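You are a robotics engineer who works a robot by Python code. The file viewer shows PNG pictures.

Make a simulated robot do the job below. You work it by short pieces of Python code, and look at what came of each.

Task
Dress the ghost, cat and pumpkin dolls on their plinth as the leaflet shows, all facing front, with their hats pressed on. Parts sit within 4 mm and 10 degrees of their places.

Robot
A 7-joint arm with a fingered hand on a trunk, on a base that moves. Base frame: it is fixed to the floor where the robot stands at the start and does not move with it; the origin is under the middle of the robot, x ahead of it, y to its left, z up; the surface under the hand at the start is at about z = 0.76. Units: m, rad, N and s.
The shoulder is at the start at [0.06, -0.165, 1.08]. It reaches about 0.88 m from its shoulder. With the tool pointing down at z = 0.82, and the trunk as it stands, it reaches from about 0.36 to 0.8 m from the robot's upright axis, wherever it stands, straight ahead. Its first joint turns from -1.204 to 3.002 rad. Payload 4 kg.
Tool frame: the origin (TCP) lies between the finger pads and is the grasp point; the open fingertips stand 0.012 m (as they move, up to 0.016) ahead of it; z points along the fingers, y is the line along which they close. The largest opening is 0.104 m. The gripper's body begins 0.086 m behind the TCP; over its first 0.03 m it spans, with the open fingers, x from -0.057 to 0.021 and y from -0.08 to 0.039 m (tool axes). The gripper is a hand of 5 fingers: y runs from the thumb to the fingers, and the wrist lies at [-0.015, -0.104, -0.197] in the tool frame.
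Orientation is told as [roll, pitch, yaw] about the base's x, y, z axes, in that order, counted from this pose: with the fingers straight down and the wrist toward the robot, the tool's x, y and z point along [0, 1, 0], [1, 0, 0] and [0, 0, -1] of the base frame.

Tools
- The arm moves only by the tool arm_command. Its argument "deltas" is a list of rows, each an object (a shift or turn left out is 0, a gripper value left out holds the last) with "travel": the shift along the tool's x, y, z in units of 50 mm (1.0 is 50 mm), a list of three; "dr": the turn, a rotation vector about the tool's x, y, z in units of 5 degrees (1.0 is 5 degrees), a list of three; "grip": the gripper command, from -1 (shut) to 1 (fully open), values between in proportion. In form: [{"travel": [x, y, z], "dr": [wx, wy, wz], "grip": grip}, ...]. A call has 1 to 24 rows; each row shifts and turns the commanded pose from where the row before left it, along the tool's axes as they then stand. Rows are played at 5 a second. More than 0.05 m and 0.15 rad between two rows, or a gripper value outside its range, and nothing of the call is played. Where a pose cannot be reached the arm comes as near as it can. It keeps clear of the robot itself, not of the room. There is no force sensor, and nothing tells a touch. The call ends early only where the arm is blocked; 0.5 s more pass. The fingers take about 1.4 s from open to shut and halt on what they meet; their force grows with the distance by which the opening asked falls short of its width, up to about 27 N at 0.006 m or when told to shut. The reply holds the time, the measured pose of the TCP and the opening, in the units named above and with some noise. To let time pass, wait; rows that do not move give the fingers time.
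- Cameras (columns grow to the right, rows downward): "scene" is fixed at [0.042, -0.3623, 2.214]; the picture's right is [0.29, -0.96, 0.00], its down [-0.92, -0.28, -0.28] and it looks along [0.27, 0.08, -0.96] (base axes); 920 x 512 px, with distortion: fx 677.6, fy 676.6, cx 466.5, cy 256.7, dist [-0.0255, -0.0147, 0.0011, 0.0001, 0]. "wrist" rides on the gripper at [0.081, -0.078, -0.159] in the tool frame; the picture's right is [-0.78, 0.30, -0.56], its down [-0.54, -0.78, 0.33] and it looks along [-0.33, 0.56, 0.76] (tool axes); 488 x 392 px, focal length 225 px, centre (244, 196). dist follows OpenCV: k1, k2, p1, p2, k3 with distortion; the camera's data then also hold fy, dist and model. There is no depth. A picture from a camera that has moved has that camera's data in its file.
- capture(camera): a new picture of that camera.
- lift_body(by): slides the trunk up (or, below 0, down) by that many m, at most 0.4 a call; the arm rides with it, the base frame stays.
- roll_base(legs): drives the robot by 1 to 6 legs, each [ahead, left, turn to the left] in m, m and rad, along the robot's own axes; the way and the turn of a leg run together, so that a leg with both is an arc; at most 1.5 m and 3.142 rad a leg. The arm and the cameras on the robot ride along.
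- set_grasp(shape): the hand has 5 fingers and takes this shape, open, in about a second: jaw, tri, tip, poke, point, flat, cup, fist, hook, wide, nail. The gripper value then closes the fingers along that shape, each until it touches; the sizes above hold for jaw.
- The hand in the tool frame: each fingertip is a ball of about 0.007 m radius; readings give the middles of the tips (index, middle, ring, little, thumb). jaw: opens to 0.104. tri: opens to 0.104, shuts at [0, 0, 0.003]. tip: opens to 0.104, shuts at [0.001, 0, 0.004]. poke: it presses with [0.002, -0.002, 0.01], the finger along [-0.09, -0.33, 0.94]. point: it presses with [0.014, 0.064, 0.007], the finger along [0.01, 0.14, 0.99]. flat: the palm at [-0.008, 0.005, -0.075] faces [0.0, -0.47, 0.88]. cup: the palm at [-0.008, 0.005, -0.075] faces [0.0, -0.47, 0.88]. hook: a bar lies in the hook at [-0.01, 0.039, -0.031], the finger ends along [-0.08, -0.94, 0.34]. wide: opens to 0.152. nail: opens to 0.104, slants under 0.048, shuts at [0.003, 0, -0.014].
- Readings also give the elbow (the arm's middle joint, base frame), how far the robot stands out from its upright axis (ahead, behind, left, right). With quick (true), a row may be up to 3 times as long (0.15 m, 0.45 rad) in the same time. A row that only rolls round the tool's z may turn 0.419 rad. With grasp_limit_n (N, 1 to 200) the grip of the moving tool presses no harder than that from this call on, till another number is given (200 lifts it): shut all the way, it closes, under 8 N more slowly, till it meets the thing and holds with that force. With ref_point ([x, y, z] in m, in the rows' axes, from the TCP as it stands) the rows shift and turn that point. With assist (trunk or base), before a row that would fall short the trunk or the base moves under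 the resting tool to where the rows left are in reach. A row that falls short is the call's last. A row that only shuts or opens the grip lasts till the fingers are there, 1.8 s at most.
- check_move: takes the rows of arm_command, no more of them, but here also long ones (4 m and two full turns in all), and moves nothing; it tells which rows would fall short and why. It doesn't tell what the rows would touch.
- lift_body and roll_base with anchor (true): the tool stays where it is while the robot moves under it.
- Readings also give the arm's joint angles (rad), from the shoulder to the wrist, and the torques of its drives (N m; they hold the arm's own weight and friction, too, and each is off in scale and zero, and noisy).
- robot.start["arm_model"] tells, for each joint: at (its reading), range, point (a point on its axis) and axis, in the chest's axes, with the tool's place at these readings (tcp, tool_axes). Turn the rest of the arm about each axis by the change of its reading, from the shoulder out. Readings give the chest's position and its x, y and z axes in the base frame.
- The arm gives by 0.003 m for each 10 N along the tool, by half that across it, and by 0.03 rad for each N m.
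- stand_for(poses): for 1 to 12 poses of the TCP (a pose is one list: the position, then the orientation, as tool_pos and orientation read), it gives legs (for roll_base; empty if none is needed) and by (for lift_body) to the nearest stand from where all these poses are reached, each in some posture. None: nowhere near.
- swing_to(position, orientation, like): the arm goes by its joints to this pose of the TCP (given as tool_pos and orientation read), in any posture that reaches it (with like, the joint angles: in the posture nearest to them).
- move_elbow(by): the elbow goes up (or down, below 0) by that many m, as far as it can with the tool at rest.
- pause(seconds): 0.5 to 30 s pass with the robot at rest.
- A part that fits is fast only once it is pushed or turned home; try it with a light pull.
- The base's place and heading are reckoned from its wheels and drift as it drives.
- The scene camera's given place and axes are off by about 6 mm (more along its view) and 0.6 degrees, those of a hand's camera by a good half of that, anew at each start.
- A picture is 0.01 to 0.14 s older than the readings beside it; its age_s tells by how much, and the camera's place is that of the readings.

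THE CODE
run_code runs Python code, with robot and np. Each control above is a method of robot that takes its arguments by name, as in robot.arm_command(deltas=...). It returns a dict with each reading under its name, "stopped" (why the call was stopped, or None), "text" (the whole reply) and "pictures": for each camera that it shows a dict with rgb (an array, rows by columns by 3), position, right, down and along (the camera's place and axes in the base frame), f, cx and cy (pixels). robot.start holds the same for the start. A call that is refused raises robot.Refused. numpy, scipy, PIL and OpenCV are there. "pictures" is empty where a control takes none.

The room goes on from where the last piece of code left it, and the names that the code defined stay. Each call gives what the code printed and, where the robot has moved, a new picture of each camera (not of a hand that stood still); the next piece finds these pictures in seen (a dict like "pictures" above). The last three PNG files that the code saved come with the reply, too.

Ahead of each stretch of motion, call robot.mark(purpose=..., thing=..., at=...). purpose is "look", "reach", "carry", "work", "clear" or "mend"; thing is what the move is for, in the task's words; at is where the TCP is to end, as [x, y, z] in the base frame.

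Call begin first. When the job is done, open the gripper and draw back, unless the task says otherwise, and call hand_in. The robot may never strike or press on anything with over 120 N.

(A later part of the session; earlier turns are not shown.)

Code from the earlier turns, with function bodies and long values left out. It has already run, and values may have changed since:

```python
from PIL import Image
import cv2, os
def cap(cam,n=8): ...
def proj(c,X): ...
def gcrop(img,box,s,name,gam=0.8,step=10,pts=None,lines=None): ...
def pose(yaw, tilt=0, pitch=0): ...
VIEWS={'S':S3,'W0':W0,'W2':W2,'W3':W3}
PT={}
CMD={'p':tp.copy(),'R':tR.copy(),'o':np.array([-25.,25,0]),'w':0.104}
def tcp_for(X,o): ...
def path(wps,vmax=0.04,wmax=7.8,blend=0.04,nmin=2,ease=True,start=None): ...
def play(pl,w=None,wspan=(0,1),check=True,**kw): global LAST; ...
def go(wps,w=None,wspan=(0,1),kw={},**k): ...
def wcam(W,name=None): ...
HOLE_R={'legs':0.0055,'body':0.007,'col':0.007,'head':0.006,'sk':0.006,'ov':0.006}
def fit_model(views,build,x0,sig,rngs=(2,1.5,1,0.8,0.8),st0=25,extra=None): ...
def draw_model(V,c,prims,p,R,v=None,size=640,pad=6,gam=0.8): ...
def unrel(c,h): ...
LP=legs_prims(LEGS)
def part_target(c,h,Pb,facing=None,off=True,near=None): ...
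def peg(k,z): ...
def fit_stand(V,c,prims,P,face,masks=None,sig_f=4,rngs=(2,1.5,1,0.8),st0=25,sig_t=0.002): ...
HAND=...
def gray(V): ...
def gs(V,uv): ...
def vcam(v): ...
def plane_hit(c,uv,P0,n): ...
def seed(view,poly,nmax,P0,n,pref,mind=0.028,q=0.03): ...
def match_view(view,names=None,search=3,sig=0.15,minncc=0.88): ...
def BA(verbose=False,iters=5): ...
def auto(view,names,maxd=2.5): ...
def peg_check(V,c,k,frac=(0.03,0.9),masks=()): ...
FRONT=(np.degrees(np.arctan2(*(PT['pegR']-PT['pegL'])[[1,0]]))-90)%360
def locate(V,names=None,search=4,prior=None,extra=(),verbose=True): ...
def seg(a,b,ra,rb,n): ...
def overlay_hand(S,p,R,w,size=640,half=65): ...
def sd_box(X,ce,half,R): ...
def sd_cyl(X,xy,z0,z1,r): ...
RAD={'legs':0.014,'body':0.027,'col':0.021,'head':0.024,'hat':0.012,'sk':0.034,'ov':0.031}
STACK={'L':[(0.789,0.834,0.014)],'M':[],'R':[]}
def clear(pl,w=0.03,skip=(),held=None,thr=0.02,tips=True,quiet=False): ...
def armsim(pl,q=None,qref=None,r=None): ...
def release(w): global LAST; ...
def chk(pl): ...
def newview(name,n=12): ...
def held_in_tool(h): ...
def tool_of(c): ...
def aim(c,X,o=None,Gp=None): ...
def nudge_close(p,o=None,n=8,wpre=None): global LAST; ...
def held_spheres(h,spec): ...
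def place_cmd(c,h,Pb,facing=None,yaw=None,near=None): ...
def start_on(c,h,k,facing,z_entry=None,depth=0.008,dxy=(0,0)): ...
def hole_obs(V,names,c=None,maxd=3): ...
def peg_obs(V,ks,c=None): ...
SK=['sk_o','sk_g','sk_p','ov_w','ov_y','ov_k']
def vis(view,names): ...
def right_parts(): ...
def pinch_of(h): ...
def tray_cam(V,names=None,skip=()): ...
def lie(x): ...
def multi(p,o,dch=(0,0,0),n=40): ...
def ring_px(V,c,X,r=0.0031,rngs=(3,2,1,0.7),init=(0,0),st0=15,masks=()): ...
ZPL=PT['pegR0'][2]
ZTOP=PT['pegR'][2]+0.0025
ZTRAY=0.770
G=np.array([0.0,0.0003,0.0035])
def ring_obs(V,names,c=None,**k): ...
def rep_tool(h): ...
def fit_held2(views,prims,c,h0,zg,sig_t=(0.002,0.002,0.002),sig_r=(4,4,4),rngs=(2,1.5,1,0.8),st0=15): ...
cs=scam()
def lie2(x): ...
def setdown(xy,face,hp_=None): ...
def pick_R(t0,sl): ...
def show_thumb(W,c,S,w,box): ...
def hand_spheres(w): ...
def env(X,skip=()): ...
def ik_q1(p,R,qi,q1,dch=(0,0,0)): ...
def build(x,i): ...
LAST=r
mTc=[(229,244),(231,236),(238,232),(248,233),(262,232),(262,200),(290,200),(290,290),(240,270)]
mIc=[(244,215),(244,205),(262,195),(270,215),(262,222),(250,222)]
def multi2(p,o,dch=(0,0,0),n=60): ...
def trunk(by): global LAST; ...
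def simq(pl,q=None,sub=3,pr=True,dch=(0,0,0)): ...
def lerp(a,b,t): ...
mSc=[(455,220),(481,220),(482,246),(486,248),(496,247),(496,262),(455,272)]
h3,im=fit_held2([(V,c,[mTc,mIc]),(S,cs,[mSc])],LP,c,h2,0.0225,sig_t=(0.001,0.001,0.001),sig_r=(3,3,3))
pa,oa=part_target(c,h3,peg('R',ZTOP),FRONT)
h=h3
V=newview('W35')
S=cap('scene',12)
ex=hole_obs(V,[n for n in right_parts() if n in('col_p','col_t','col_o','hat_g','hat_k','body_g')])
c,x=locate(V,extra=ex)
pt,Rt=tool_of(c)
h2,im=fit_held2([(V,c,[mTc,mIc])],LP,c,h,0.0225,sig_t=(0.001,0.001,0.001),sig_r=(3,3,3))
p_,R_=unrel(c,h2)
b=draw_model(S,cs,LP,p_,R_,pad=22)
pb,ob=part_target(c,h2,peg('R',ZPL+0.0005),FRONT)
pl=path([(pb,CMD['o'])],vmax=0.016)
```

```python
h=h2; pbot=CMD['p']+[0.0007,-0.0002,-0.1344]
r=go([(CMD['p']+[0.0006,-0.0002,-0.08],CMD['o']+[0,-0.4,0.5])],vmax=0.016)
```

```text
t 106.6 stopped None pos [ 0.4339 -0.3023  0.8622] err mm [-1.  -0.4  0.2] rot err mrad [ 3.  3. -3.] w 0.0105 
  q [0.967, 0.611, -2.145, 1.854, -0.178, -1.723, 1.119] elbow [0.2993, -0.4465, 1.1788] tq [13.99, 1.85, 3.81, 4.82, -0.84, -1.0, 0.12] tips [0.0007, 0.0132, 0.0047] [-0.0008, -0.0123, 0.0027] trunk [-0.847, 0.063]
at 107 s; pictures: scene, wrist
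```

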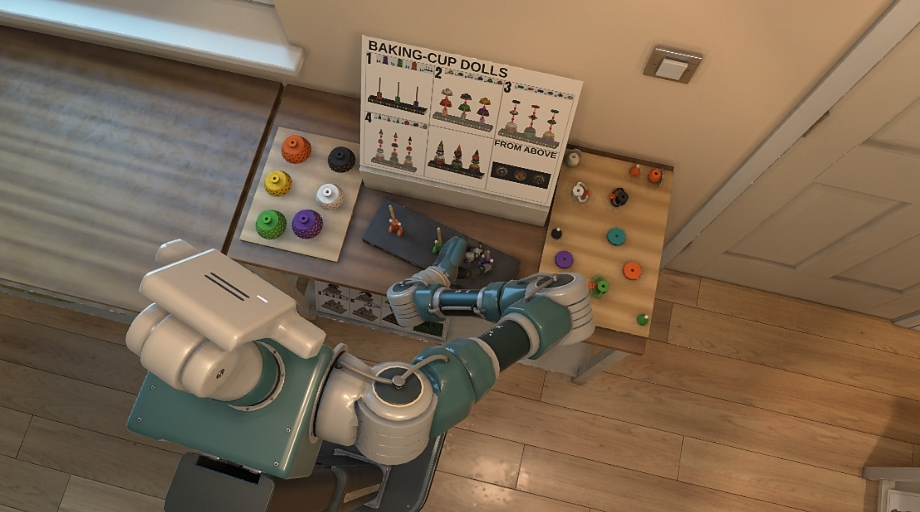

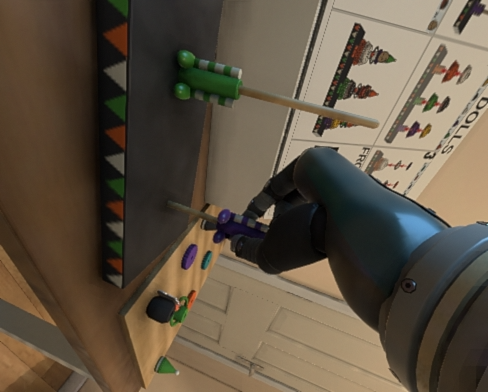

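```python
r=go([(pbot,CMD['o'])],vmax=0.014)
```

```text
t 108.0 stopped None pos [ 0.4342 -0.3019  0.8091] err mm [-0.8 -0.   1.5] rot err mrad [-1.  1. -3.] w 0.0106 
  q [0.878, 0.536, -2.157, 1.658, -0.202, -1.644, 1.19] elbow [0.2896, -0.4271, 1.1535] tq [13.39, 1.18, 3.4, 4.09, -0.32, -0.49, 0.09] tips [0.0007, 0.0132, 0.0047] [-0.0008, -0.0123, 0.0027] trunk [-0.847, 0.063]
at 108 s; pictures: scene, wrist
```

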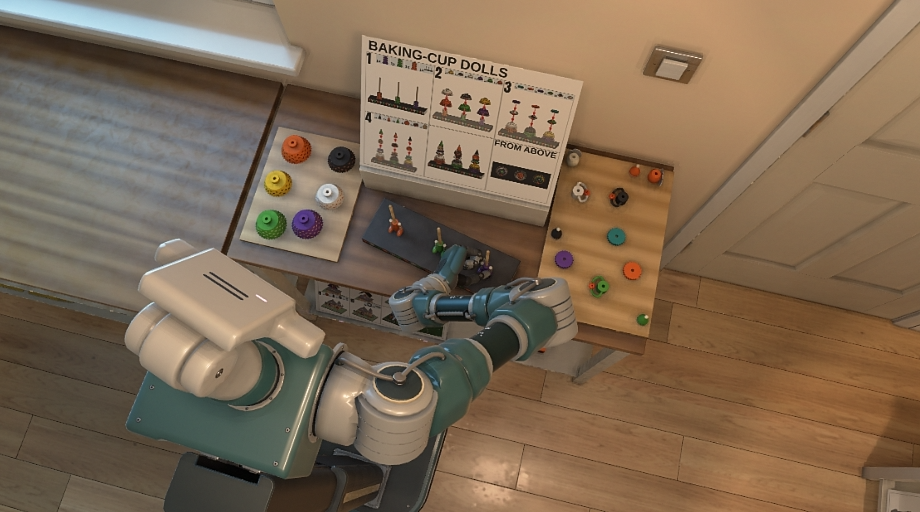

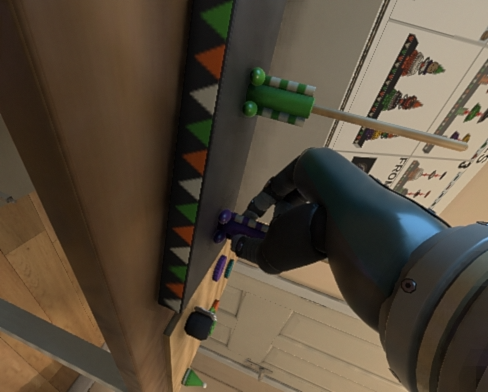

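```python
V=newview('W36'); S=cap('scene',12)
c,x=locate(V); pt,Rt=tool_of(c); print('tool minus cmd',((pt-CMD['p'])*1e3).round(1))
h2,im=fit_held2([(V,c,[mTc,mIc])],LP,c,h,0.0225,sig_t=(0.001,0.001,0.001),sig_r=(3,3,3)); rep_tool(h2)
p_,R_=unrel(c,h2); print('bottom minus base',(p_-peg('R',ZPL))*1e3)
b=draw_model(S,cs,LP,p_,R_,pad=22)
Image.fromarray(np.hstack([im,b])).save('a.png')
```

```text
located by 10 corr [ 0.4 -0.6  0.8 -1.2 -1.1 -1. ] res px 0.044
tool minus cmd [-1.6 -0.6  1.2]
held shift mm [ 1.04 -0.42  0.69] rot deg [-1.2   0.16 -1.22] sd [0.81 0.72 0.27] [0.72 1.04 0.92] res 0.21
  axis [-0.0106  0.0126  0.9999] facing 168.6 bottom [ 0.4364 -0.3055  0.785 ]
axis point nearest the pinch [-0.4  1.2  0.5] at height 22.0 axis in tool [-0.8368 -0.0556 -0.5446] side axis in tool [-0.4248 -0.5616  0.71  ]
bottom minus base [ 0.835  -0.5656  1.3772]
at 108 s; pictures: a.png
```

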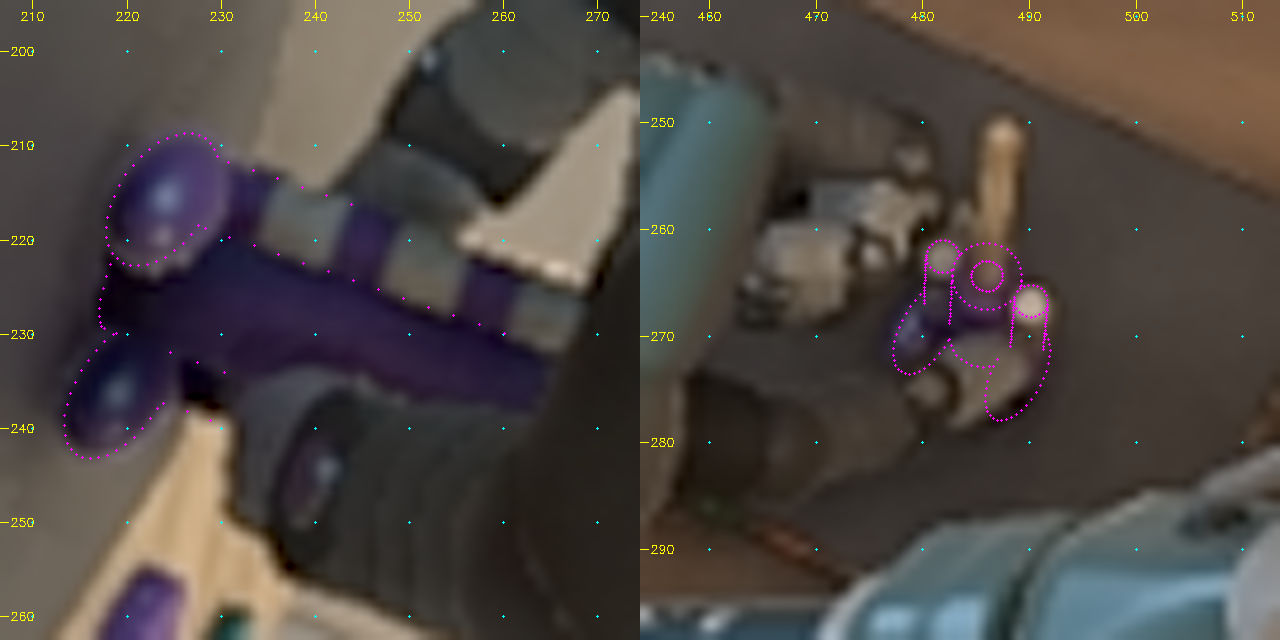

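```python
print(SK); print(RAD,HOLE_R)
for n in ['sk_o','sk_g','sk_p','ov_w','ov_k','ov_y']: print(n,PT[n])
best=[]
for v in VIEWS:
    if v[0]=='S': continue
    try: cc=vcam(v)
    except Exception as e: print(v,e); continue
    vis=[]
    for n in ['sk_o','sk_g','sk_p','ov_w','ov_k','ov_y']:
        d=(PT[n]-cc['position'])@cc['along']; u=proj(cc,PT[n])
        if d>0.03 and 10<u[0]<478 and 10<u[1]<382 and cv2.pointPolygonTest(np.array(HAND,np.float32),(float(u[0]),float(u[1])),True)<-4: vis.append((n,round(d,2)))
    if vis: print(v,cc['position'].round(2),vis)
```

```text
['sk_o', 'sk_g', 'sk_p', 'ov_w', 'ov_y', 'ov_k']
{'legs': 0.014, 'body': 0.027, 'col': 0.021, 'head': 0.024, 'hat': 0.012, 'sk': 0.034, 'ov': 0.031} {'legs': 0.0055, 'body': 0.007, 'col': 0.007, 'head': 0.006, 'sk': 0.006, 'ov': 0.006}
sk_o [0.5958 0.1992 0.809 ]
sk_g [0.4065 0.1893 0.809 ]
sk_p [0.4303 0.1115 0.809 ]
ov_w [0.5071 0.0849 0.8007]
ov_k [0.602  0.0899 0.8007]
ov_y [0.504  0.2099 0.8007]
W7 [ 0.39 -0.08  1.17] [('sk_p', np.float64(0.27)), ('ov_w', np.float64(0.32)), ('ov_k', np.float64(0.36))]
W8 [ 0.33 -0.33  1.25] [('sk_o', np.float64(0.55)), ('ov_w', np.float64(0.48)), ('ov_k', np.float64(0.55))]
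W9 [ 0.38 -0.06  1.18] [('sk_p', np.float64(0.26)), ('ov_w', np.float64(0.31)), ('ov_k', np.float64(0.36))]
W10 [ 0.39 -0.03  1.14] [('sk_p', np.float64(0.23)), ('ov_w', np.float64(0.29)), ('ov_k', np.float64(0.34))]
W14 [ 0.44 -0.28  1.16] [('sk_o', np.float64(0.56)), ('sk_g', np.float64(0.55)), ('sk_p', np.float64(0.5)), ('ov_y', np.float64(0.57))]
W18 [ 0.41 -0.4   1.15] [('sk_o', np.float64(0.64)), ('sk_g', np.float64(0.62)), ('sk_p', np.float64(0.57)), ('ov_w', np.float64(0.57)), ('ov_y', np.float64(0.64))]
W20 [ 0.5  -0.67  0.89] [('sk_g', np.float64(0.77)), ('sk_p', np.float64(0.71))]
at 108 s; pictures: none, as the robot has not moved
```

```python
ims=[]
for v,n in [('W10','sk_p'),('W10','ov_w'),('W14','sk_p')]:
    cc=vcam(v); u=proj(cc,PT[n]-[0,0,0.015]); d=(PT[n]-cc['position'])@cc['along']; hh=int(0.048*225/d)
    x0=int(np.clip(u[0]-hh,0,488-2*hh)); y0=int(np.clip(u[1]-hh,0,392-2*hh))
    ims.append(cv2.resize(gcrop(VIEWS[v]['rgbf'],(x0,y0,x0+2*hh,y0+2*hh),640/(2*hh),None,gam=0.7),(640,640)))
Image.fromarray(np.hstack(ims)).save('a.png')
Image.fromarray(gcrop(S['rgbf'],(240,120,370,250),7,None)).save('b.png')
Image.fromarray(gcrop(VIEWS['W33']['rgbf'],(0,0,220,220),5,None,step=0)).save('c.png')
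```

```text
at 108 s; pictures: a.png, b.png, c.png
```

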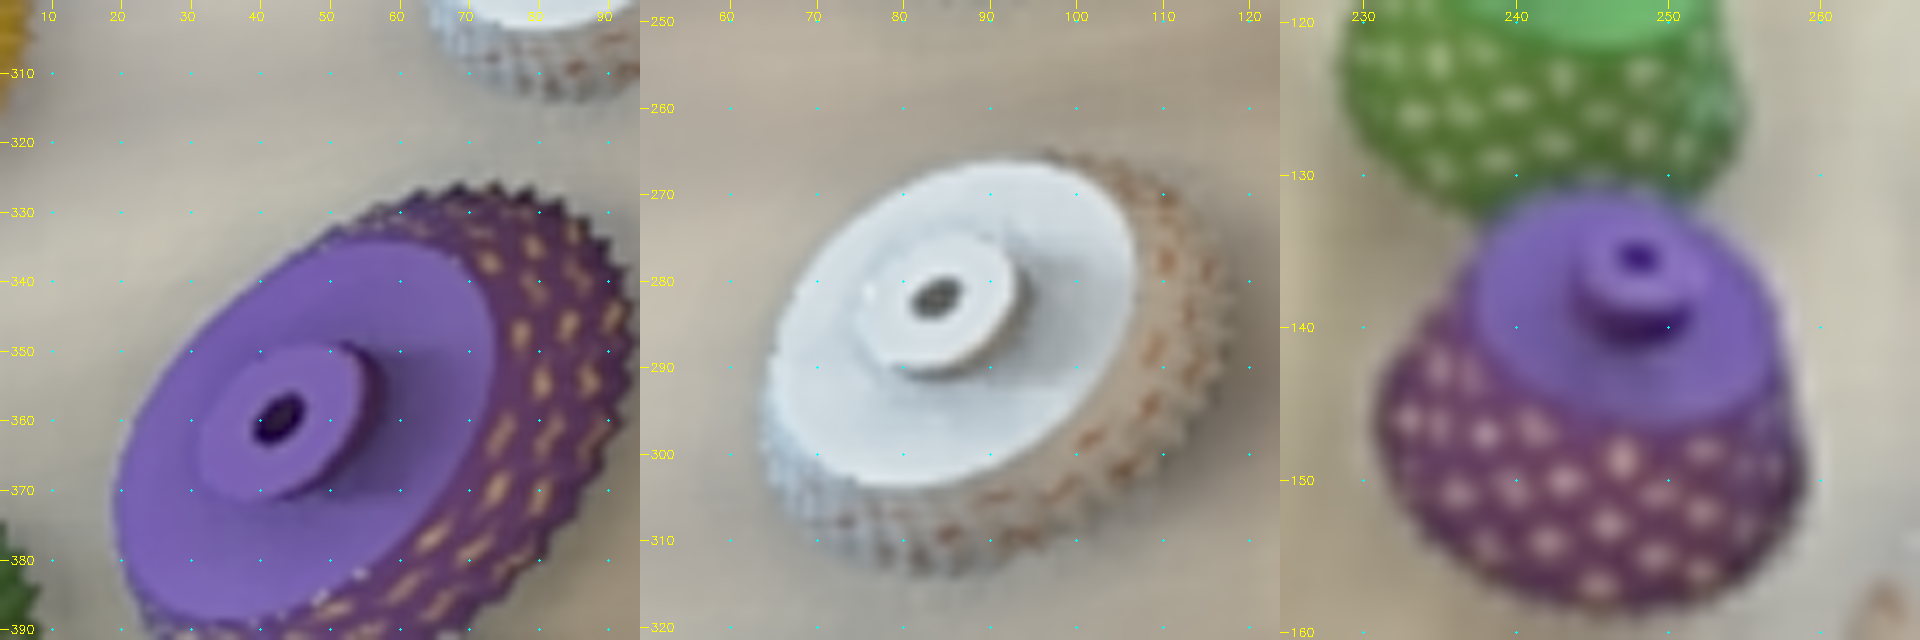

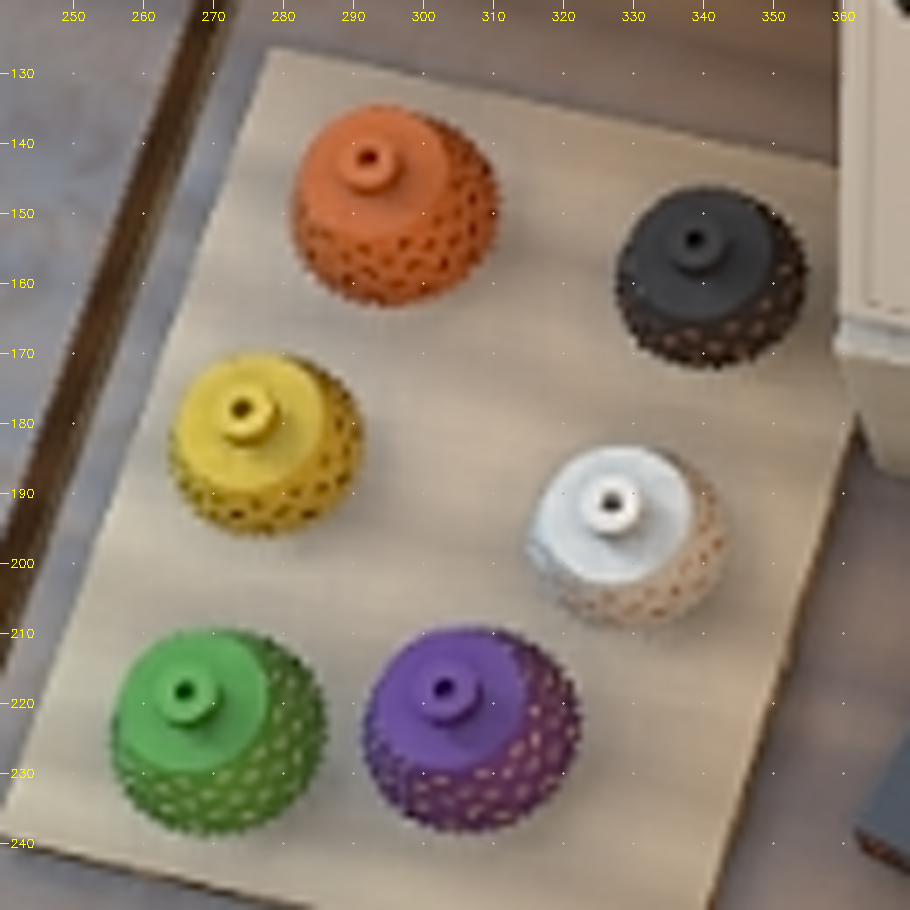

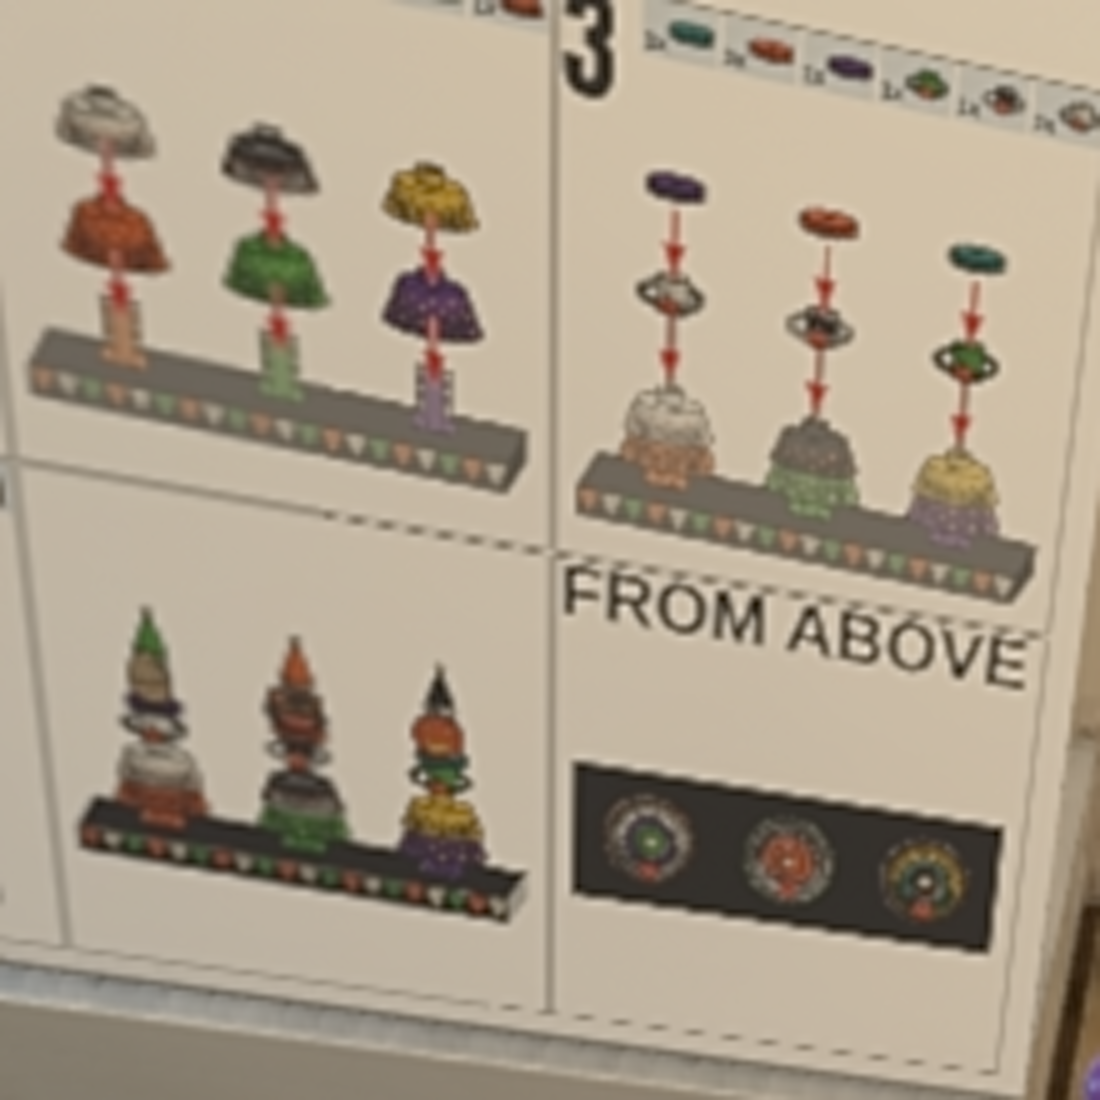

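```python
def skirt(H,hk,rk,r1,r0): return [('cone',np.zeros(2),0,H-hk,r0,r1,'tsb',48),('cone',np.zeros(2),H-hk,H,rk,rk,'tsb',32),('ring',(0,0),H,0.0033)]
SKP={}
out=[]
for n,vs in (('sk_p',['W10','W7','W9','W14']),('ov_w',['W10','W7','W9','W8'])):
    views=[(VIEWS[v],vcam(v),[HAND]) for v in vs]+[(S,cs,[])]
    def build(x,i): return skirt(*x[3:]),np.array([x[0],x[1],x[2]]),np.eye(3)
    x0=[*PT[n][:2],0.770,PT[n][2]-0.770,0.008,0.009,0.0225,0.033 if n[0]=='s' else 0.030]
    x,sd,D,rm=fit_model(views,build,x0,[.001,.001,.0005,.001,.002,.001,.002,.002],rngs=(3,2,1.5,1,0.8),st0=15)
    print(n,x,sd,rm); SKP[n[:2]]=x[3:]
    out.append(np.hstack([draw_model(v[0],v[1],*build(x,0),v=d[3],size=480) for v,d in zip([views[0],views[3],views[4]],[D[0],D[3],D[4]])]))
Image.fromarray(np.vstack(out)).save('a.png')
```

```text
sk_p [0.4303 0.1115 0.7702 0.0386 0.0096 0.0094 0.0238 0.0352] [0.     0.0001 0.0003 0.0002 0.0001 0.     0.     0.0001] 0.18572380959615506
ov_w [0.5069 0.0849 0.7659 0.0347 0.0095 0.0095 0.0238 0.0307] [0.0001 0.0001 0.0004 0.0004 0.0002 0.     0.     0.0001] 0.1962039910937275
at 108 s; pictures: a.png
```

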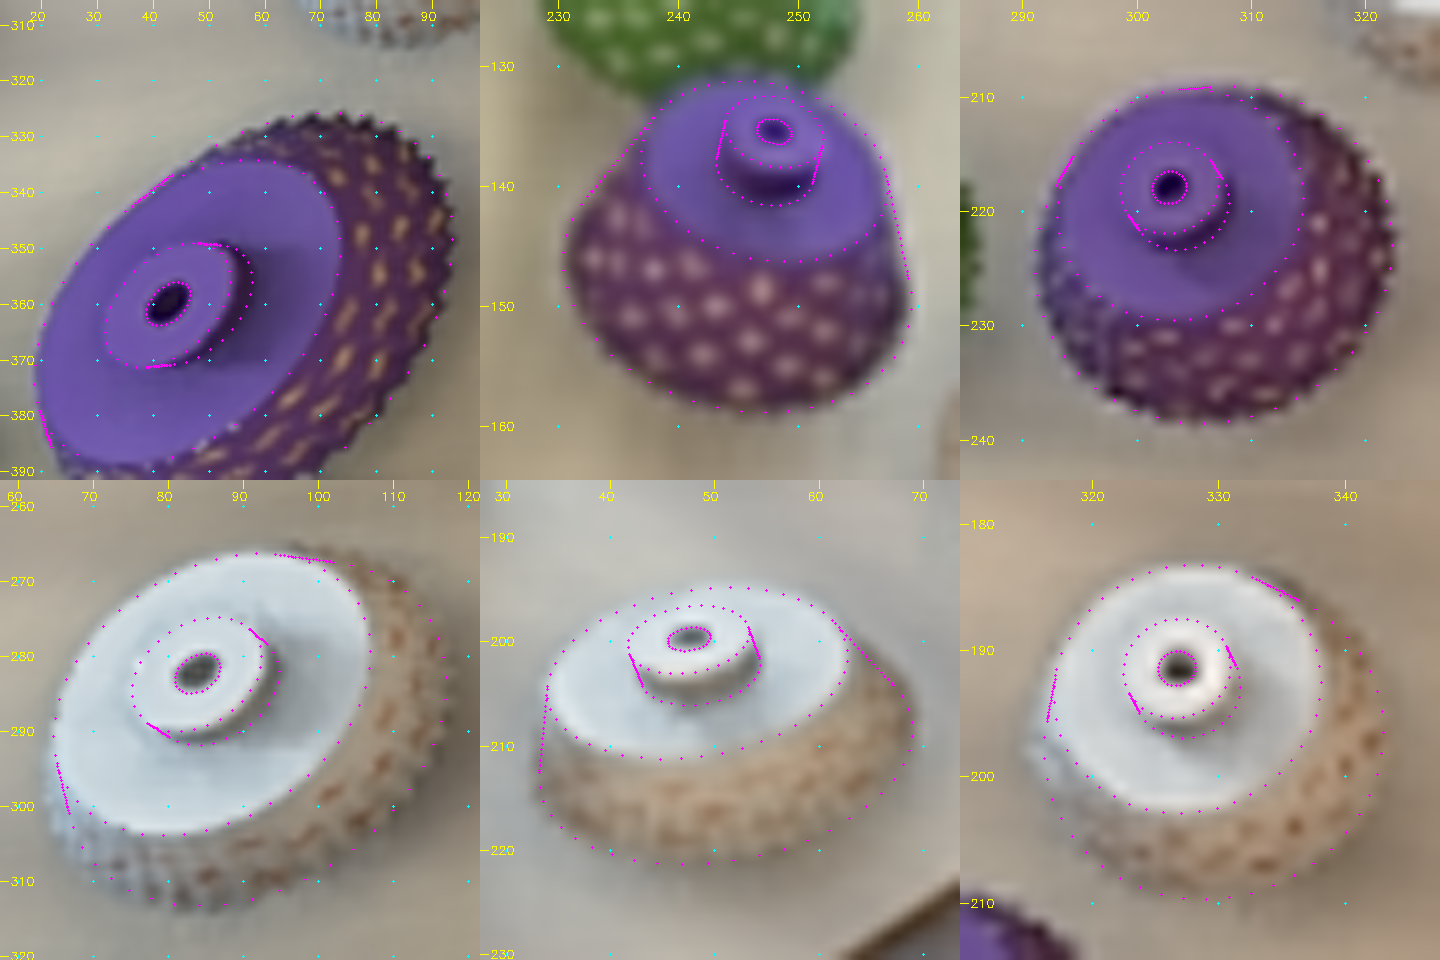

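```python
SKP={'sk':np.array([0.0388,0.0095,0.0095,0.0238,0.0352]),'ov':np.array([0.0307,0.0095,0.0095,0.0238,0.0315])}
STACK['R']=[(0.789,0.834,0.014)]
print('pitch test',pose(0,20,3)@np.array([0.0008,0.033,0.0018]),pose(0,20,-3)@np.array([0.0008,0.033,0.0018]))
for n in SK:
    X=PT[n]-[0,0,0.002]
    for yw in (-60,-45,-30,-15,0,20):
        o=(yw,20,-3); cl=clear([(tcp_for(X,o)+[0,0,z],o) for z in (0,0.04,0.08,0.12)],0.034,skip=(n,),thr=0.03,quiet=True)
        m=multi(tcp_for(X,o),o,dch=np.array([0,0,-0.11]),n=24)
        print(n,yw,cl[:2],[a[0] for a in m])
for k in 'LMR':
    for yw in (-45,-30,-15,0,20,40):
        o=(yw,20,-3); X=peg(k,0.8376); cl=clear([(tcp_for(X,o)+[0,0,z],o) for z in (0,0.02,0.04,0.08,0.12)],0.028,skip=('doll'+k,),thr=0.03,quiet=True)
        m=multi(tcp_for(X,o)+[0,0,0.14],o,dch=np.array([0,0,-0.11]),n=24)
        print(k,yw,cl[:3],[a[0] for a in m])
```

```text
pitch test [ 0.0329  0.002  -0.003 ] [0.033  0.0008 0.0002]
sk_o -60 [(27, 'table', 'ttip', 0)] []
sk_o -45 [(27, 'table', 'ttip', 0)] []
sk_o -30 [(27, 'table', 'ttip', 0)] []
sk_o -15 [(27, 'table', 'ttip', 0)] [np.float64(0.05)]
sk_o 0 [(27, 'table', 'ttip', 0)] [np.float64(0.11), np.float64(0.14)]
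sk_o 20 [(27, 'table', 'ttip', 0)] [np.float64(0.19), np.float64(0.2)]
sk_g -60 [(27, 'sk_p', 'itip', 0), (27, 'table', 'ttip', 0)] []
sk_g -45 [(27, 'table', 'ttip', 0), (30, 'sk_p', 'itip', 0)] []
sk_g -30 [(27, 'table', 'ttip', 0)] [np.float64(0.08)]
sk_g -15 [(26, 'sk_p', 'curl', 0), (27, 'table', 'ttip', 0)] [np.float64(0.07), np.float64(0.2)]
sk_g 0 [(24, 'sk_p', 'curl', 0), (27, 'table', 'ttip', 0)] [np.float64(0.14), np.float64(0.3)]
sk_g 20 [(22, 'sk_p', 'curl', 0), (27, 'table', 'ttip', 0)] [np.float64(0.05), np.float64(0.4)]
sk_p -60 [(26, 'sk_g', 'ttip', 0), (27, 'table', 'ttip', 0)] []
sk_p -45 [(27, 'table', 'ttip', 0), (29, 'sk_g', 'ttip', 0)] [np.float64(0.08), np.float64(0.14)]
sk_p -30 [(27, 'table', 'ttip', 0)] [np.float64(0.16), np.float64(0.31)]
sk_p -15 [(27, 'table', 'ttip', 0)] [np.float64(0.22), np.float64(0.42)]
sk_p 0 [(27, 'table', 'ttip', 0)] [np.float64(0.08), np.float64(0.53)]
sk_p 20 [(27, 'table', 'ttip', 0)] [np.float64(0.63)]
ov_w -60 [(19, 'table', 'ttip', 0), (27, 'sk_p', 'thumb', 0)] [np.float64(0.08), np.float64(0.12)]
ov_w -45 [(19, 'table', 'ttip', 0), (23, 'sk_p', 'thumb', 0)] [np.float64(0.17), np.float64(0.2)]
ov_w -30 [(19, 'table', 'ttip', 0), (21, 'sk_p', 'ttip', 0)] [np.float64(0.25), np.float64(0.38)]
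ov_w -15 [(19, 'table', 'ttip', 0), (21, 'sk_p', 'ttip', 0)] [np.float64(0.2), np.float64(0.47)]
ov_w 0 [(18, 'box', 'curl', 0), (19, 'table', 'ttip', 0)] [np.float64(0.07), np.float64(0.58)]
ov_w 20 [(-1, 'box', 'curl', 0), (8, 'leaflet', 'curl', 0)] [np.float64(0.1), np.float64(0.66)]
ov_y -60 [(19, 'table', 'ttip', 0), (28, 'sk_g', 'curl', 0)] []
ov_y -45 [(19, 'table', 'ttip', 0)] []
ov_y -30 [(19, 'table', 'ttip', 0)] []
ov_y -15 [(19, 'table', 'ttip', 0)] [np.float64(0.03), np.float64(0.11)]
ov_y 0 [(19, 'table', 'ttip', 0)] [np.float64(0.13), np.float64(0.21)]
ov_y 20 [(19, 'table', 'ttip', 0)] [np.float64(0.21), np.float64(0.29)]
ov_k -60 [(9, 'box', 'curl', 0), (13, 'leaflet', 'curl', 1)] []
ov_k -45 [(-4, 'leaflet', 'curl', 0), (-3, 'box', 'curl', 0)] [np.float64(0.12), np.float64(0.17)]
ov_k -30 [(-16, 'leaflet', 'palm', 0), (-8, 'box', 'curl', 0)] [np.float64(0.23), np.float64(0.3)]
ov_k -15 [(-19, 'leaflet', 'palm', 0), (-10, 'box', 'curl', 0)] [np.float64(0.28), np.float64(0.4)]
ov_k 0 [(-18, 'leaflet', 'palm', 0), (-8, 'box', 'curl', 0)] [np.float64(0.22), np.float64(0.47)]
ov_k 20 [(-24, 'leaflet', 'palm', 0), (-4, 'box', 'palm', 0)] [np.float64(0.43), np.float64(0.53)]
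L -45 [(8, 'pegL', 'curl', 0)] [np.float64(0.33), np.float64(0.13)]
L -30 [(8, 'pegL', 'curl', 0), (21, 'pegM', 'palm', 0)] [np.float64(0.26), np.float64(0.26)]
L -15 [(8, 'pegL', 'curl', 0), (17, 'pegM', 'palm', 0)] [np.float64(0.23), np.float64(0.23)]
L 0 [(8, 'pegL', 'curl', 0), (11, 'pegM', 'palm', 0)] [np.float64(0.24), np.float64(0.24)]
L 20 [(4, 'pegM', 'palm', 0), (8, 'pegL', 'curl', 0)] [np.float64(0.32), np.float64(0.32)]
L 40 [(8, 'pegL', 'curl', 0), (12, 'pegM', 'palm', 0), (29, 'box', 'curl', 0)] [np.float64(0.46), np.float64(0.47)]
M -45 [(8, 'pegM', 'curl', 0)] [np.float64(0.11), np.float64(0.11)]
M -30 [(8, 'pegM', 'curl', 0), (21, 'pegR', 'palm', 0)] [np.float64(0.07), np.float64(0.07)]
M -15 [(8, 'pegM', 'curl', 0), (17, 'pegR', 'palm', 0)] [np.float64(0.08), np.float64(0.08)]
M 0 [(8, 'pegM', 'curl', 0), (11, 'pegR', 'palm', 0)] [np.float64(0.13), np.float64(0.13)]
M 20 [(4, 'pegR', 'palm', 0), (8, 'pegM', 'curl', 0)] [np.float64(0.25), np.float64(0.25)]
M 40 [(8, 'pegM', 'curl', 0), (12, 'pegR', 'palm', 0)] [np.float64(0.11), np.float64(0.42)]
R -45 [(8, 'pegR', 'curl', 0)] []
R -30 [(8, 'pegR', 'curl', 0)] []
R -15 [(8, 'pegR', 'curl', 0)] [np.float64(0.07), np.float64(0.07)]
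R 0 [(8, 'pegR', 'curl', 0)] [np.float64(0.16), np.float64(0.16)]
R 20 [(8, 'pegR', 'curl', 0)] [np.float64(0.29), np.float64(0.31)]
R 40 [(8, 'pegR', 'curl', 0)] [np.float64(0.13), np.float64(0.49)]
at 108 s; pictures: none, as the robot has not moved
```

```python
for dz in (-0.11,-0.2):
  for n,os in (('sk_o',[(10,20,-3),(30,20,-3),(45,20,-3)]),('ov_y',[(10,20,-3),(30,20,-3)]),('ov_k',[(-50,20,-3),(-30,0,-3),(0,0,-3),(0,-10,-3),(-10,-10,-3)])):
    for o in os:
        X=PT[n]-[0,0,0.002]; cl=clear([(tcp_for(X,o)+[0,0,z],o) for z in (0,0.04,0.08,0.12)],0.034,skip=(n,'table'),thr=0.03,quiet=True)
        print(dz,n,o,cl[:2],multi(tcp_for(X,o),o,dch=np.array([0,0,dz]),n=30))
```

```text
-0.11 sk_o (10, 20, -3) [] [(np.float64(0.16), [1.19, -0.24, -1.91, 0.87, -2.47, 0.64, -1.49]), (np.float64(0.19), [0.99, -0.22, -1.49, 0.86, 0.43, -0.76, 1.37])]
-0.11 sk_o (30, 20, -3) [] [(np.float64(0.19), [1.16, -0.21, -1.8, 0.75, -1.97, 0.43, -2.33]), (np.float64(0.2), [1.05, -0.2, -1.54, 0.75, 0.99, -0.53, 0.69])]
-0.11 sk_o (45, 20, -3) [(18, 'leaflet', 'wrist', 0)] [(np.float64(0.08), [1.24, -0.33, -2.13, 0.49, -0.72, 0.41, 2.86]), (np.float64(0.11), [1.08, -0.29, -1.51, 0.49, 1.62, -0.56, -0.13])]
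-0.11 ov_y (10, 20, -3) [] [(np.float64(0.19), [1.21, -0.21, -2.01, 1.2, -2.67, 0.85, -1.14]), (np.float64(0.26), [0.84, -0.14, -1.49, 1.2, 0.2, -0.98, 1.53])]
-0.11 ov_y (30, 20, -3) [] [(np.float64(0.29), [1.1, -0.11, -1.8, 1.16, -2.52, 0.61, -1.79]), (np.float64(0.31), [0.94, -0.09, -1.55, 1.16, 0.55, -0.71, 1.12])]
-0.11 ov_k (-50, 20, -3) [(0, 'box', 'curl', 0), (2, 'leaflet', 'curl', 0)] [(np.float64(0.08), [1.21, -0.32, -2.02, 0.87, -2.41, 1.36, -0.59]), (np.float64(0.12), [0.87, -0.28, -1.37, 0.87, 0.04, -1.49, 2.22])]
-0.11 ov_k (-30, 0, -3) [(10, 'leaflet', 'curl', 1), (12, 'box', 'curl', 0)] [(np.float64(0.03), [1.2, -0.37, -1.95, 0.71, -2.34, 1.32, -1.22]), (np.float64(0.06), [1.02, -0.34, -1.52, 0.71, 0.34, -1.42, 1.76])]
-0.11 ov_k (0, 0, -3) [(10, 'leaflet', 'palm', 1), (15, 'box', 'curl', 0)] [(np.float64(0.24), [1.29, -0.16, -2.01, 1.05, -2.43, 1.03, -1.45]), (np.float64(0.3), [1.02, -0.11, -1.55, 1.05, 0.34, -1.18, 1.41])]
-0.11 ov_k (0, -10, -3) [(25, 'leaflet', 'curl', 2), (26, 'box', 'curl', 0)] [(np.float64(0.13), [1.26, -0.27, -2.0, 0.9, -2.4, 1.16, -1.61]), (np.float64(0.18), [1.01, -0.22, -1.53, 0.9, 0.3, -1.28, 1.29])]
-0.11 ov_k (-10, -10, -3) [(22, 'leaflet', 'curl', 2), (23, 'box', 'curl', 0)] [(np.float64(0.06), [1.22, -0.34, -1.97, 0.76, -2.38, 1.24, -1.55]), (np.float64(0.09), [1.03, -0.31, -1.55, 0.76, 0.33, -1.35, 1.41])]
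-0.2 sk_o (10, 20, -3) [] [(np.float64(0.23), [1.38, -0.17, -1.85, 1.1, -2.35, 0.78, -1.49]), (np.float64(0.26), [1.18, -0.14, -1.54, 1.1, 0.6, -0.92, 1.44])]
-0.2 sk_o (30, 20, -3) [] [(np.float64(0.28), [1.34, -0.12, -1.77, 1.0, -2.0, 0.58, -2.17]), (np.float64(0.29), [1.22, -0.11, -1.56, 1.0, 1.0, -0.69, 0.87])]
-0.2 sk_o (45, 20, -3) [(18, 'leaflet', 'wrist', 0)] [(np.float64(0.1), [1.27, -0.15, -1.61, 0.83, -1.61, 0.62, -2.9]), (np.float64(0.25), [1.25, -0.15, -1.56, 0.83, 1.49, -0.65, 0.24])]
-0.2 ov_y (10, 20, -3) [] [(np.float64(0.24), [1.4, -0.16, -1.93, 1.4, -2.52, 0.96, -1.18]), (np.float64(0.29), [1.05, -0.11, -1.53, 1.4, 0.39, -1.15, 1.59])]
-0.2 ov_y (30, 20, -3) [] [(np.float64(0.34), [1.3, -0.06, -1.78, 1.36, -2.39, 0.73, -1.74]), (np.float64(0.36), [1.12, -0.04, -1.55, 1.36, 0.67, -0.86, 1.2])]
-0.2 ov_k (-50, 20, -3) [(0, 'box', 'curl', 0), (2, 'leaflet', 'curl', 0)] [(np.float64(0.15), [1.42, -0.25, -1.97, 1.11, -2.27, 1.49, -0.58]), (np.float64(0.2), [1.07, -0.21, -1.45, 1.11, 0.28, -1.69, 2.25])]
-0.2 ov_k (-30, 0, -3) [(10, 'leaflet', 'curl', 1), (12, 'box', 'curl', 0)] [(np.float64(0.11), [1.41, -0.29, -1.91, 0.97, -2.21, 1.46, -1.19]), (np.float64(0.14), [1.26, -0.26, -1.65, 0.97, 0.64, -1.58, 1.84])]
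-0.2 ov_k (0, 0, -3) [(10, 'leaflet', 'palm', 1), (15, 'box', 'curl', 0)] [(np.float64(0.3), [1.47, -0.1, -1.94, 1.25, -2.31, 1.15, -1.48]), (np.float64(0.35), [1.2, -0.05, -1.56, 1.25, 0.51, -1.33, 1.43])]
-0.2 ov_k (0, -10, -3) [(25, 'leaflet', 'curl', 2), (26, 'box', 'curl', 0)] [(np.float64(0.2), [1.45, -0.2, -1.94, 1.12, -2.28, 1.28, -1.62]), (np.float64(0.24), [1.21, -0.16, -1.58, 1.12, 0.51, -1.44, 1.32])]
-0.2 ov_k (-10, -10, -3) [(22, 'leaflet', 'curl', 2), (23, 'box', 'curl', 0)] [(np.float64(0.13), [1.42, -0.27, -1.92, 1.01, -2.25, 1.38, -1.54]), (np.float64(0.17), [1.21, -0.23, -1.57, 1.01, 0.51, -1.53, 1.43])]
at 108 s; pictures: none, as the robot has not moved
```

```python
oK=np.array([22,20,-3.]); XK=PT['sk_o']-[0,0,0.002]; pK=tcp_for(XK,oK); p0=CMD['p'].copy(); o0=CMD['o'].copy()
pl=path([(p0+[-0.004,0.007,0.05],o0),(p0+[-0.006,0.011,0.15],o0+[0,6,0]),((0.44,-0.10,0.995),(25,-15,0)),((0.50,0.10,0.985),(23,12,-2)),(pK+[0,0,0.135],oK)],vmax=0.045,wmax=7.8,blend=0.05)
chk(pl); clear(pl,0.03,thr=0.03); Q=simq(pl); print(len(pl))
```

```text
17 rows: every row is in reach
clearance mm: [(0, 'dollR', 'ttip', 0), (8, 'pegR', 'curl', 0), (17, 'pegM', 'index', 1), (22, 'dollM', 'index', 0), (29, 'plinth', 'itip', 0)]
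[ 0.91  0.57 -2.16  1.73 -0.2  -1.67  1.17] 0.0
[ 0.98  0.62 -2.14  1.9  -0.17 -1.73  1.11] 0.0
[ 1.06  0.69 -2.11  2.06 -0.12 -1.75  1.06] 0.0
[ 1.13  0.73 -2.04  2.19 -0.01 -1.74  1.04] 0.0
[ 1.14  0.7  -1.95  2.22  0.1  -1.7   1.06] 0.0
[ 1.14  0.66 -1.87  2.22  0.19 -1.65  1.09] 0.0
[ 1.14  0.62 -1.79  2.21  0.28 -1.59  1.12] 0.0
[ 1.13  0.57 -1.72  2.18  0.34 -1.52  1.16] 0.0
[ 1.12  0.51 -1.66  2.11  0.4  -1.45  1.2 ] 0.0
[ 1.1   0.43 -1.61  2.01  0.43 -1.37  1.22] 0.0
[ 1.08  0.35 -1.57  1.9   0.46 -1.29  1.23] 0.0
[ 1.06  0.27 -1.54  1.78  0.48 -1.19  1.24] 0.0
[ 1.04  0.19 -1.51  1.63  0.5  -1.09  1.24] 0.0
[ 1.03  0.09 -1.49  1.45  0.53 -0.98  1.21] 0.0
[ 1.03 -0.01 -1.48  1.22  0.58 -0.85  1.14] 0.0
[ 1.03 -0.12 -1.46  1.01  0.64 -0.74  1.06] 0.0
[ 1.03 -0.17 -1.46  0.9   0.68 -0.69  1.01] 0.0
17
at 108 s; pictures: scene, wrist
```

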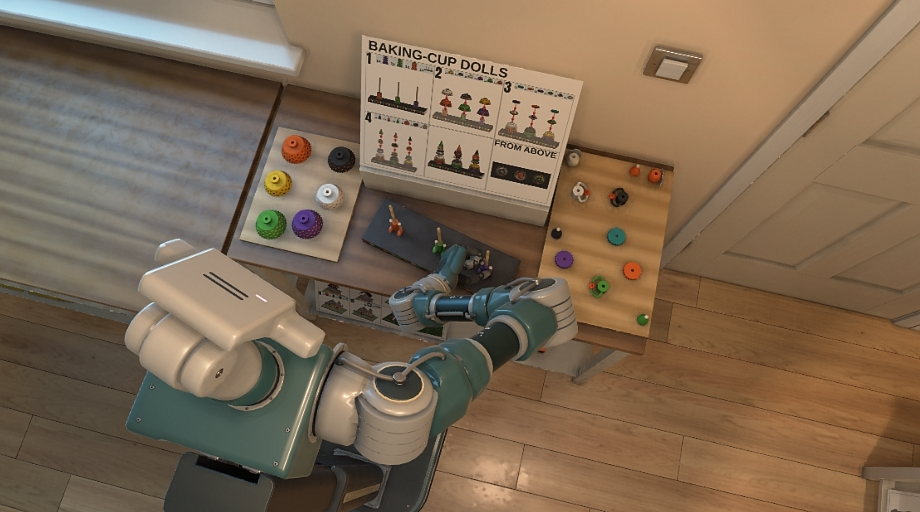

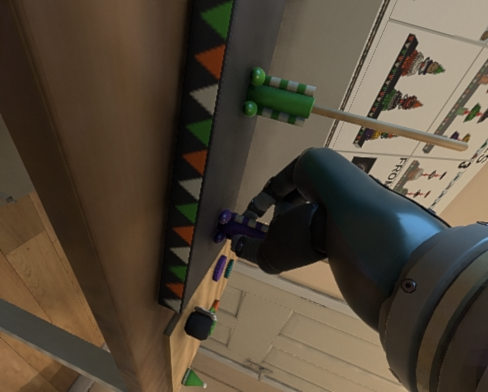

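```python
print(LAST['fingertips'])
robot.mark(purpose='clear',thing='purple legs',at=[float(a) for a in p0+[-0.006,0.011,0.15]])
r=release(0.028)
robot.mark(purpose='reach',thing='orange skirt',at=[float(a) for a in pK])
r=play(pl,w=0.032,wspan=(0.4,0.8))
```

```text
[[0.0007, 0.0132, 0.0047], [-0.0081, -0.0035, -0.054], [-0.0255, -0.0051, -0.0619], [-0.0365, -0.0056, -0.0677], [-0.0008, -0.0123, 0.0027]]
t 109.7 stopped None pos [ 0.4339 -0.3021  0.8086] err mm [-1.1 -0.2  1. ] rot err mrad [ 0.  4. -3.] w 0.0277 
  q [0.878, 0.538, -2.157, 1.658, -0.202, -1.642, 1.19] elbow [0.2896, -0.4271, 1.1535] tq [14.48, 1.08, 3.65, 4.61, -0.78, -1.08, 0.08] tips [-0.0007, 0.0211, 0.0035] [0.0001, -0.0223, 0.0031] trunk [-0.847, 0.063]
t 113.7 stopped None pos [0.5962 0.1991 0.9421] err mm [ 0.4  1.2 -3.2] rot err mrad [-5.  5. -3.] w 0.0308 
  q [1.065, -0.178, -1.515, 0.89, 0.716, -0.674, 1.054] elbow [0.3576, -0.1892, 1.1929] tq [21.53, -3.51, 5.12, 5.35, -0.36, 1.07, 0.05] tips [0.0002, 0.0224, 0.0034] [0.0002, -0.0239, 0.0026] trunk [-0.847, 0.063]
at 114 s; pictures: scene, wrist
```

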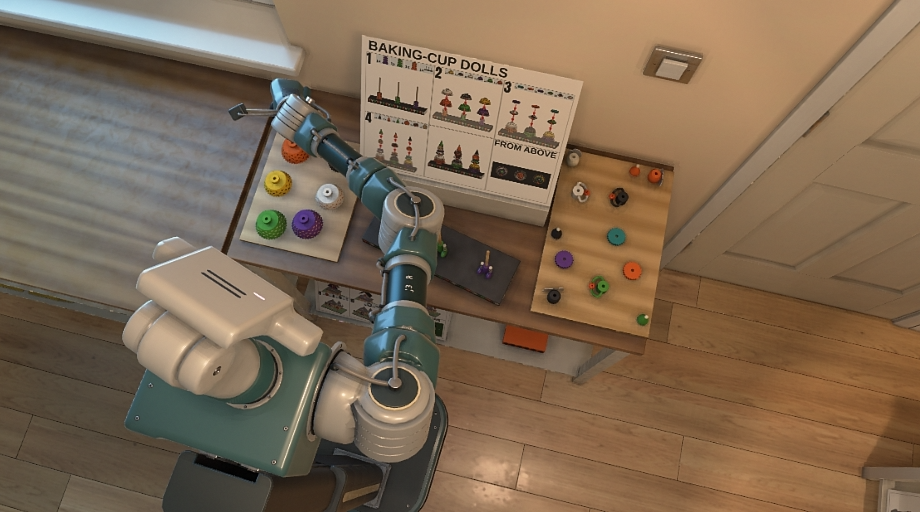

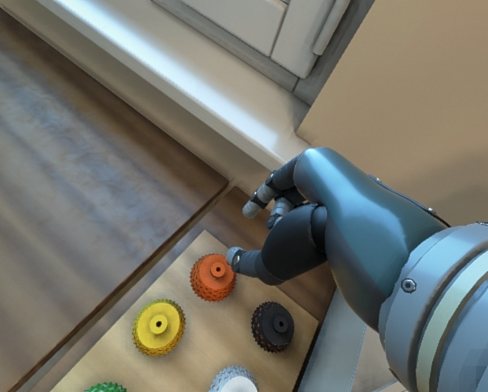

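```python
V=newview('W37'); S=cap('scene',16)
p_,f_,im=fit_stand(S,cs,LP,peg('R',ZPL),FRONT,sig_f=6,sig_t=0.0007,rngs=(1.2,1,0.8))
ex=hole_obs(V,['ov_y','ov_k','ov_w','sk_o']); print(len(ex))
c=wcam(V); 
def sk_fit(V,c,n,P0=None,masks=None,rngs=(4,3,2,1.5,1,0.8),sig=(0.002,0.002,0.002),pr=True):
    pm=SKP[n[:2]]; prims=skirt(*pm); P0=np.r_[PT[n][:2],ZTRAY] if P0 is None else P0
    build=lambda x,i:(prims,P0+x,np.eye(3))
    x,sd,D,rm=fit_model([(V,c,masks if masks is not None else [HAND2])],build,np.zeros(3),sig,rngs=rngs,st0=15)
    if pr: print(n,'shift',(x*1e3).round(2),'sd',(sd*1e3).round(2),'res',round(rm,2))
    return P0+x,draw_model(V,c,prims,P0+x,np.eye(3),v=D[0][3])
HAND2=[(224,260),(225,250),(231,244),(241,244),(247,248),(262,246),(266,228),(262,214),(252,221),(243,219),(240,208),(250,190),(300,140),(335,140),(380,168),(488,205),(488,392),(375,392),(370,335),(325,270),(272,289),(255,284),(240,277),(228,272)]
P,im2=sk_fit(V,c,'sk_o'); _=sk_fit(V,c,'ov_y'); _=sk_fit(V,c,'ov_k')
Image.fromarray(np.hstack([im,im2])).save('a.png'); print(tool_of(c)[0]-CMD['p'])
```

```text
standing at [ 0.4355 -0.3052  0.7836] shift [ 0.03 -0.27] facing 168.6 res 0.11
2
sk_o shift [ 0.95  1.45 -0.67] sd [0.28 0.08 0.94] res 0.2
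ov_y shift [0.94 1.14 0.69] sd [0.05 0.08 0.72] res 0.2
ov_k shift [-0.41  1.7   3.23] sd [0.29 0.28 0.86] res 0.25
[-0.0012  0.0015 -0.0017]
at 114 s; pictures: a.png
```

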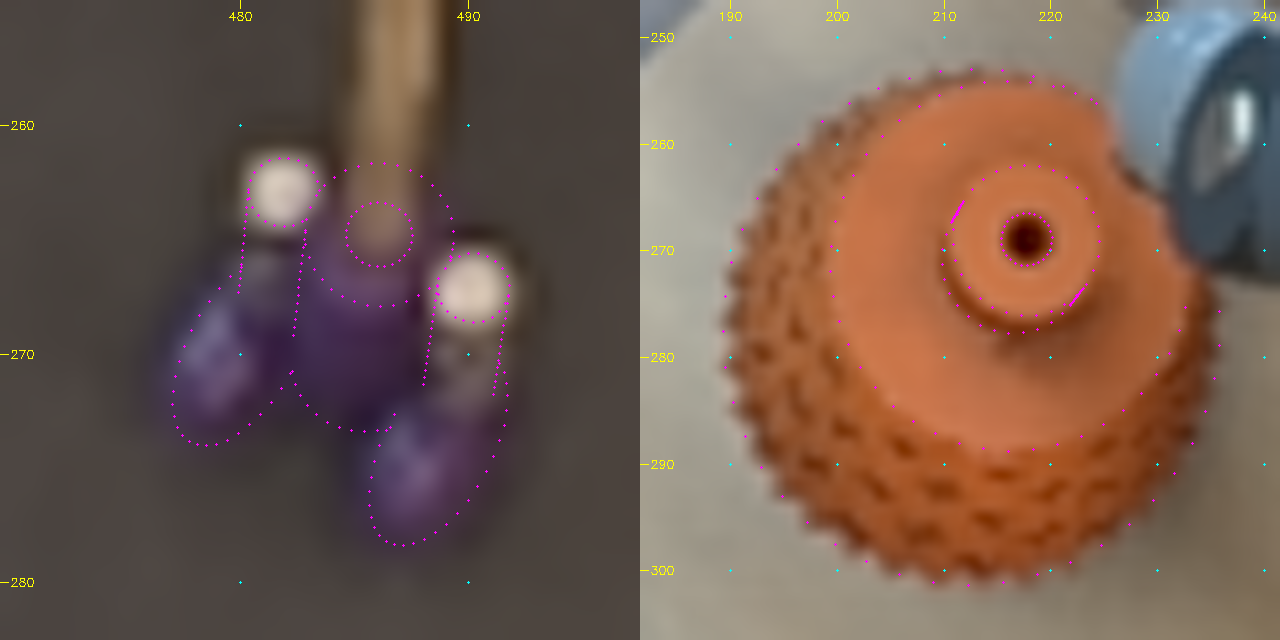

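```python
r=trunk(-0.11)
```

```text
t 115.6 stopped None pos [0.5965 0.1978 0.8334] err mm [ 0.7 -0.1 -1.9] rot err mrad [-7.  3. -2.] w 0.0308 
  q [1.066, -0.178, -1.517, 0.888, 0.714, -0.674, 1.056] elbow [0.3568, -0.1884, 1.0807] tq [21.8, -3.95, 5.04, 4.58, -0.23, 1.18, -0.05] tips [0.0002, 0.0224, 0.0034] [0.0002, -0.0239, 0.0026] trunk [-0.737, 0.173]
trunk moved -0.10999999999999999
at 116 s; pictures: scene, wrist
```

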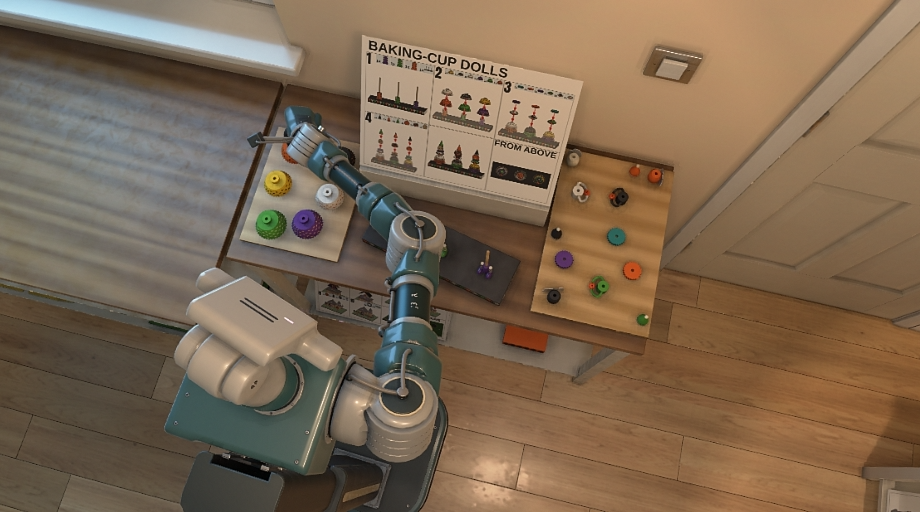

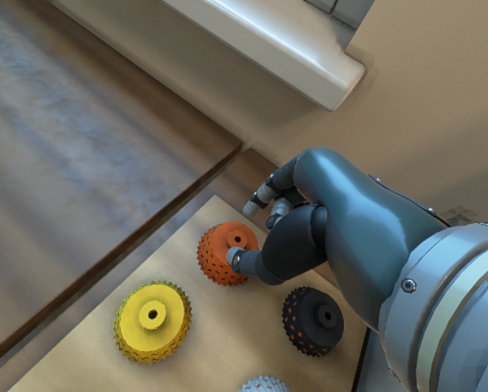

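```python
V=newview('W38'); c=wcam(V)
P,im2=sk_fit(V,c,'sk_o'); _=sk_fit(V,c,'ov_y'); _=sk_fit(V,c,'ov_k')
ex=ring_obs(V,['ov_y','ov_k','ov_w'],c); print(len(ex))
c2,x=locate(V,names=['lf0'],extra=ex+[(PT['sk_o'],proj(c,P+[0,0,SKP['sk'][0]]),0.2)])
P2,im2=sk_fit(V,c2,'sk_o')
for cc,PP in ((c,P),(c2,P2)):
    pt,Rt=tool_of(cc); print('knob top rel pinch',((PP+[0,0,SKP['sk'][0]])-(pt+Rt@G))*1e3,'tool-cmd',(pt-CMD['p'])*1e3)
Image.fromarray(im2).save('a.png')
```

```text
sk_o shift [0.99 1.59 0.94] sd [0.24 0.08 0.48] res 0.19
ov_y shift [1.55 1.39 0.44] sd [0.03 0.05 0.38] res 0.17
ov_k shift [0.16 1.57 1.41] sd [0.22 0.21 0.45] res 0.18
2
located by 3 corr [-1.  -1.3 -0.3 -0.8  1.3  1.6] res px 0.202
sk_o shift [-0.28  0.31  0.5 ] sd [0.24 0.08 0.48] res 0.19
knob top rel pinch [  1.0471   0.1508 -20.4713] tool-cmd [-0.0589  1.4548 -1.8026]
knob top rel pinch [  1.0385   0.1277 -20.5307] tool-cmd [-1.3124  0.2008 -2.1847]
at 116 s; pictures: a.png
```

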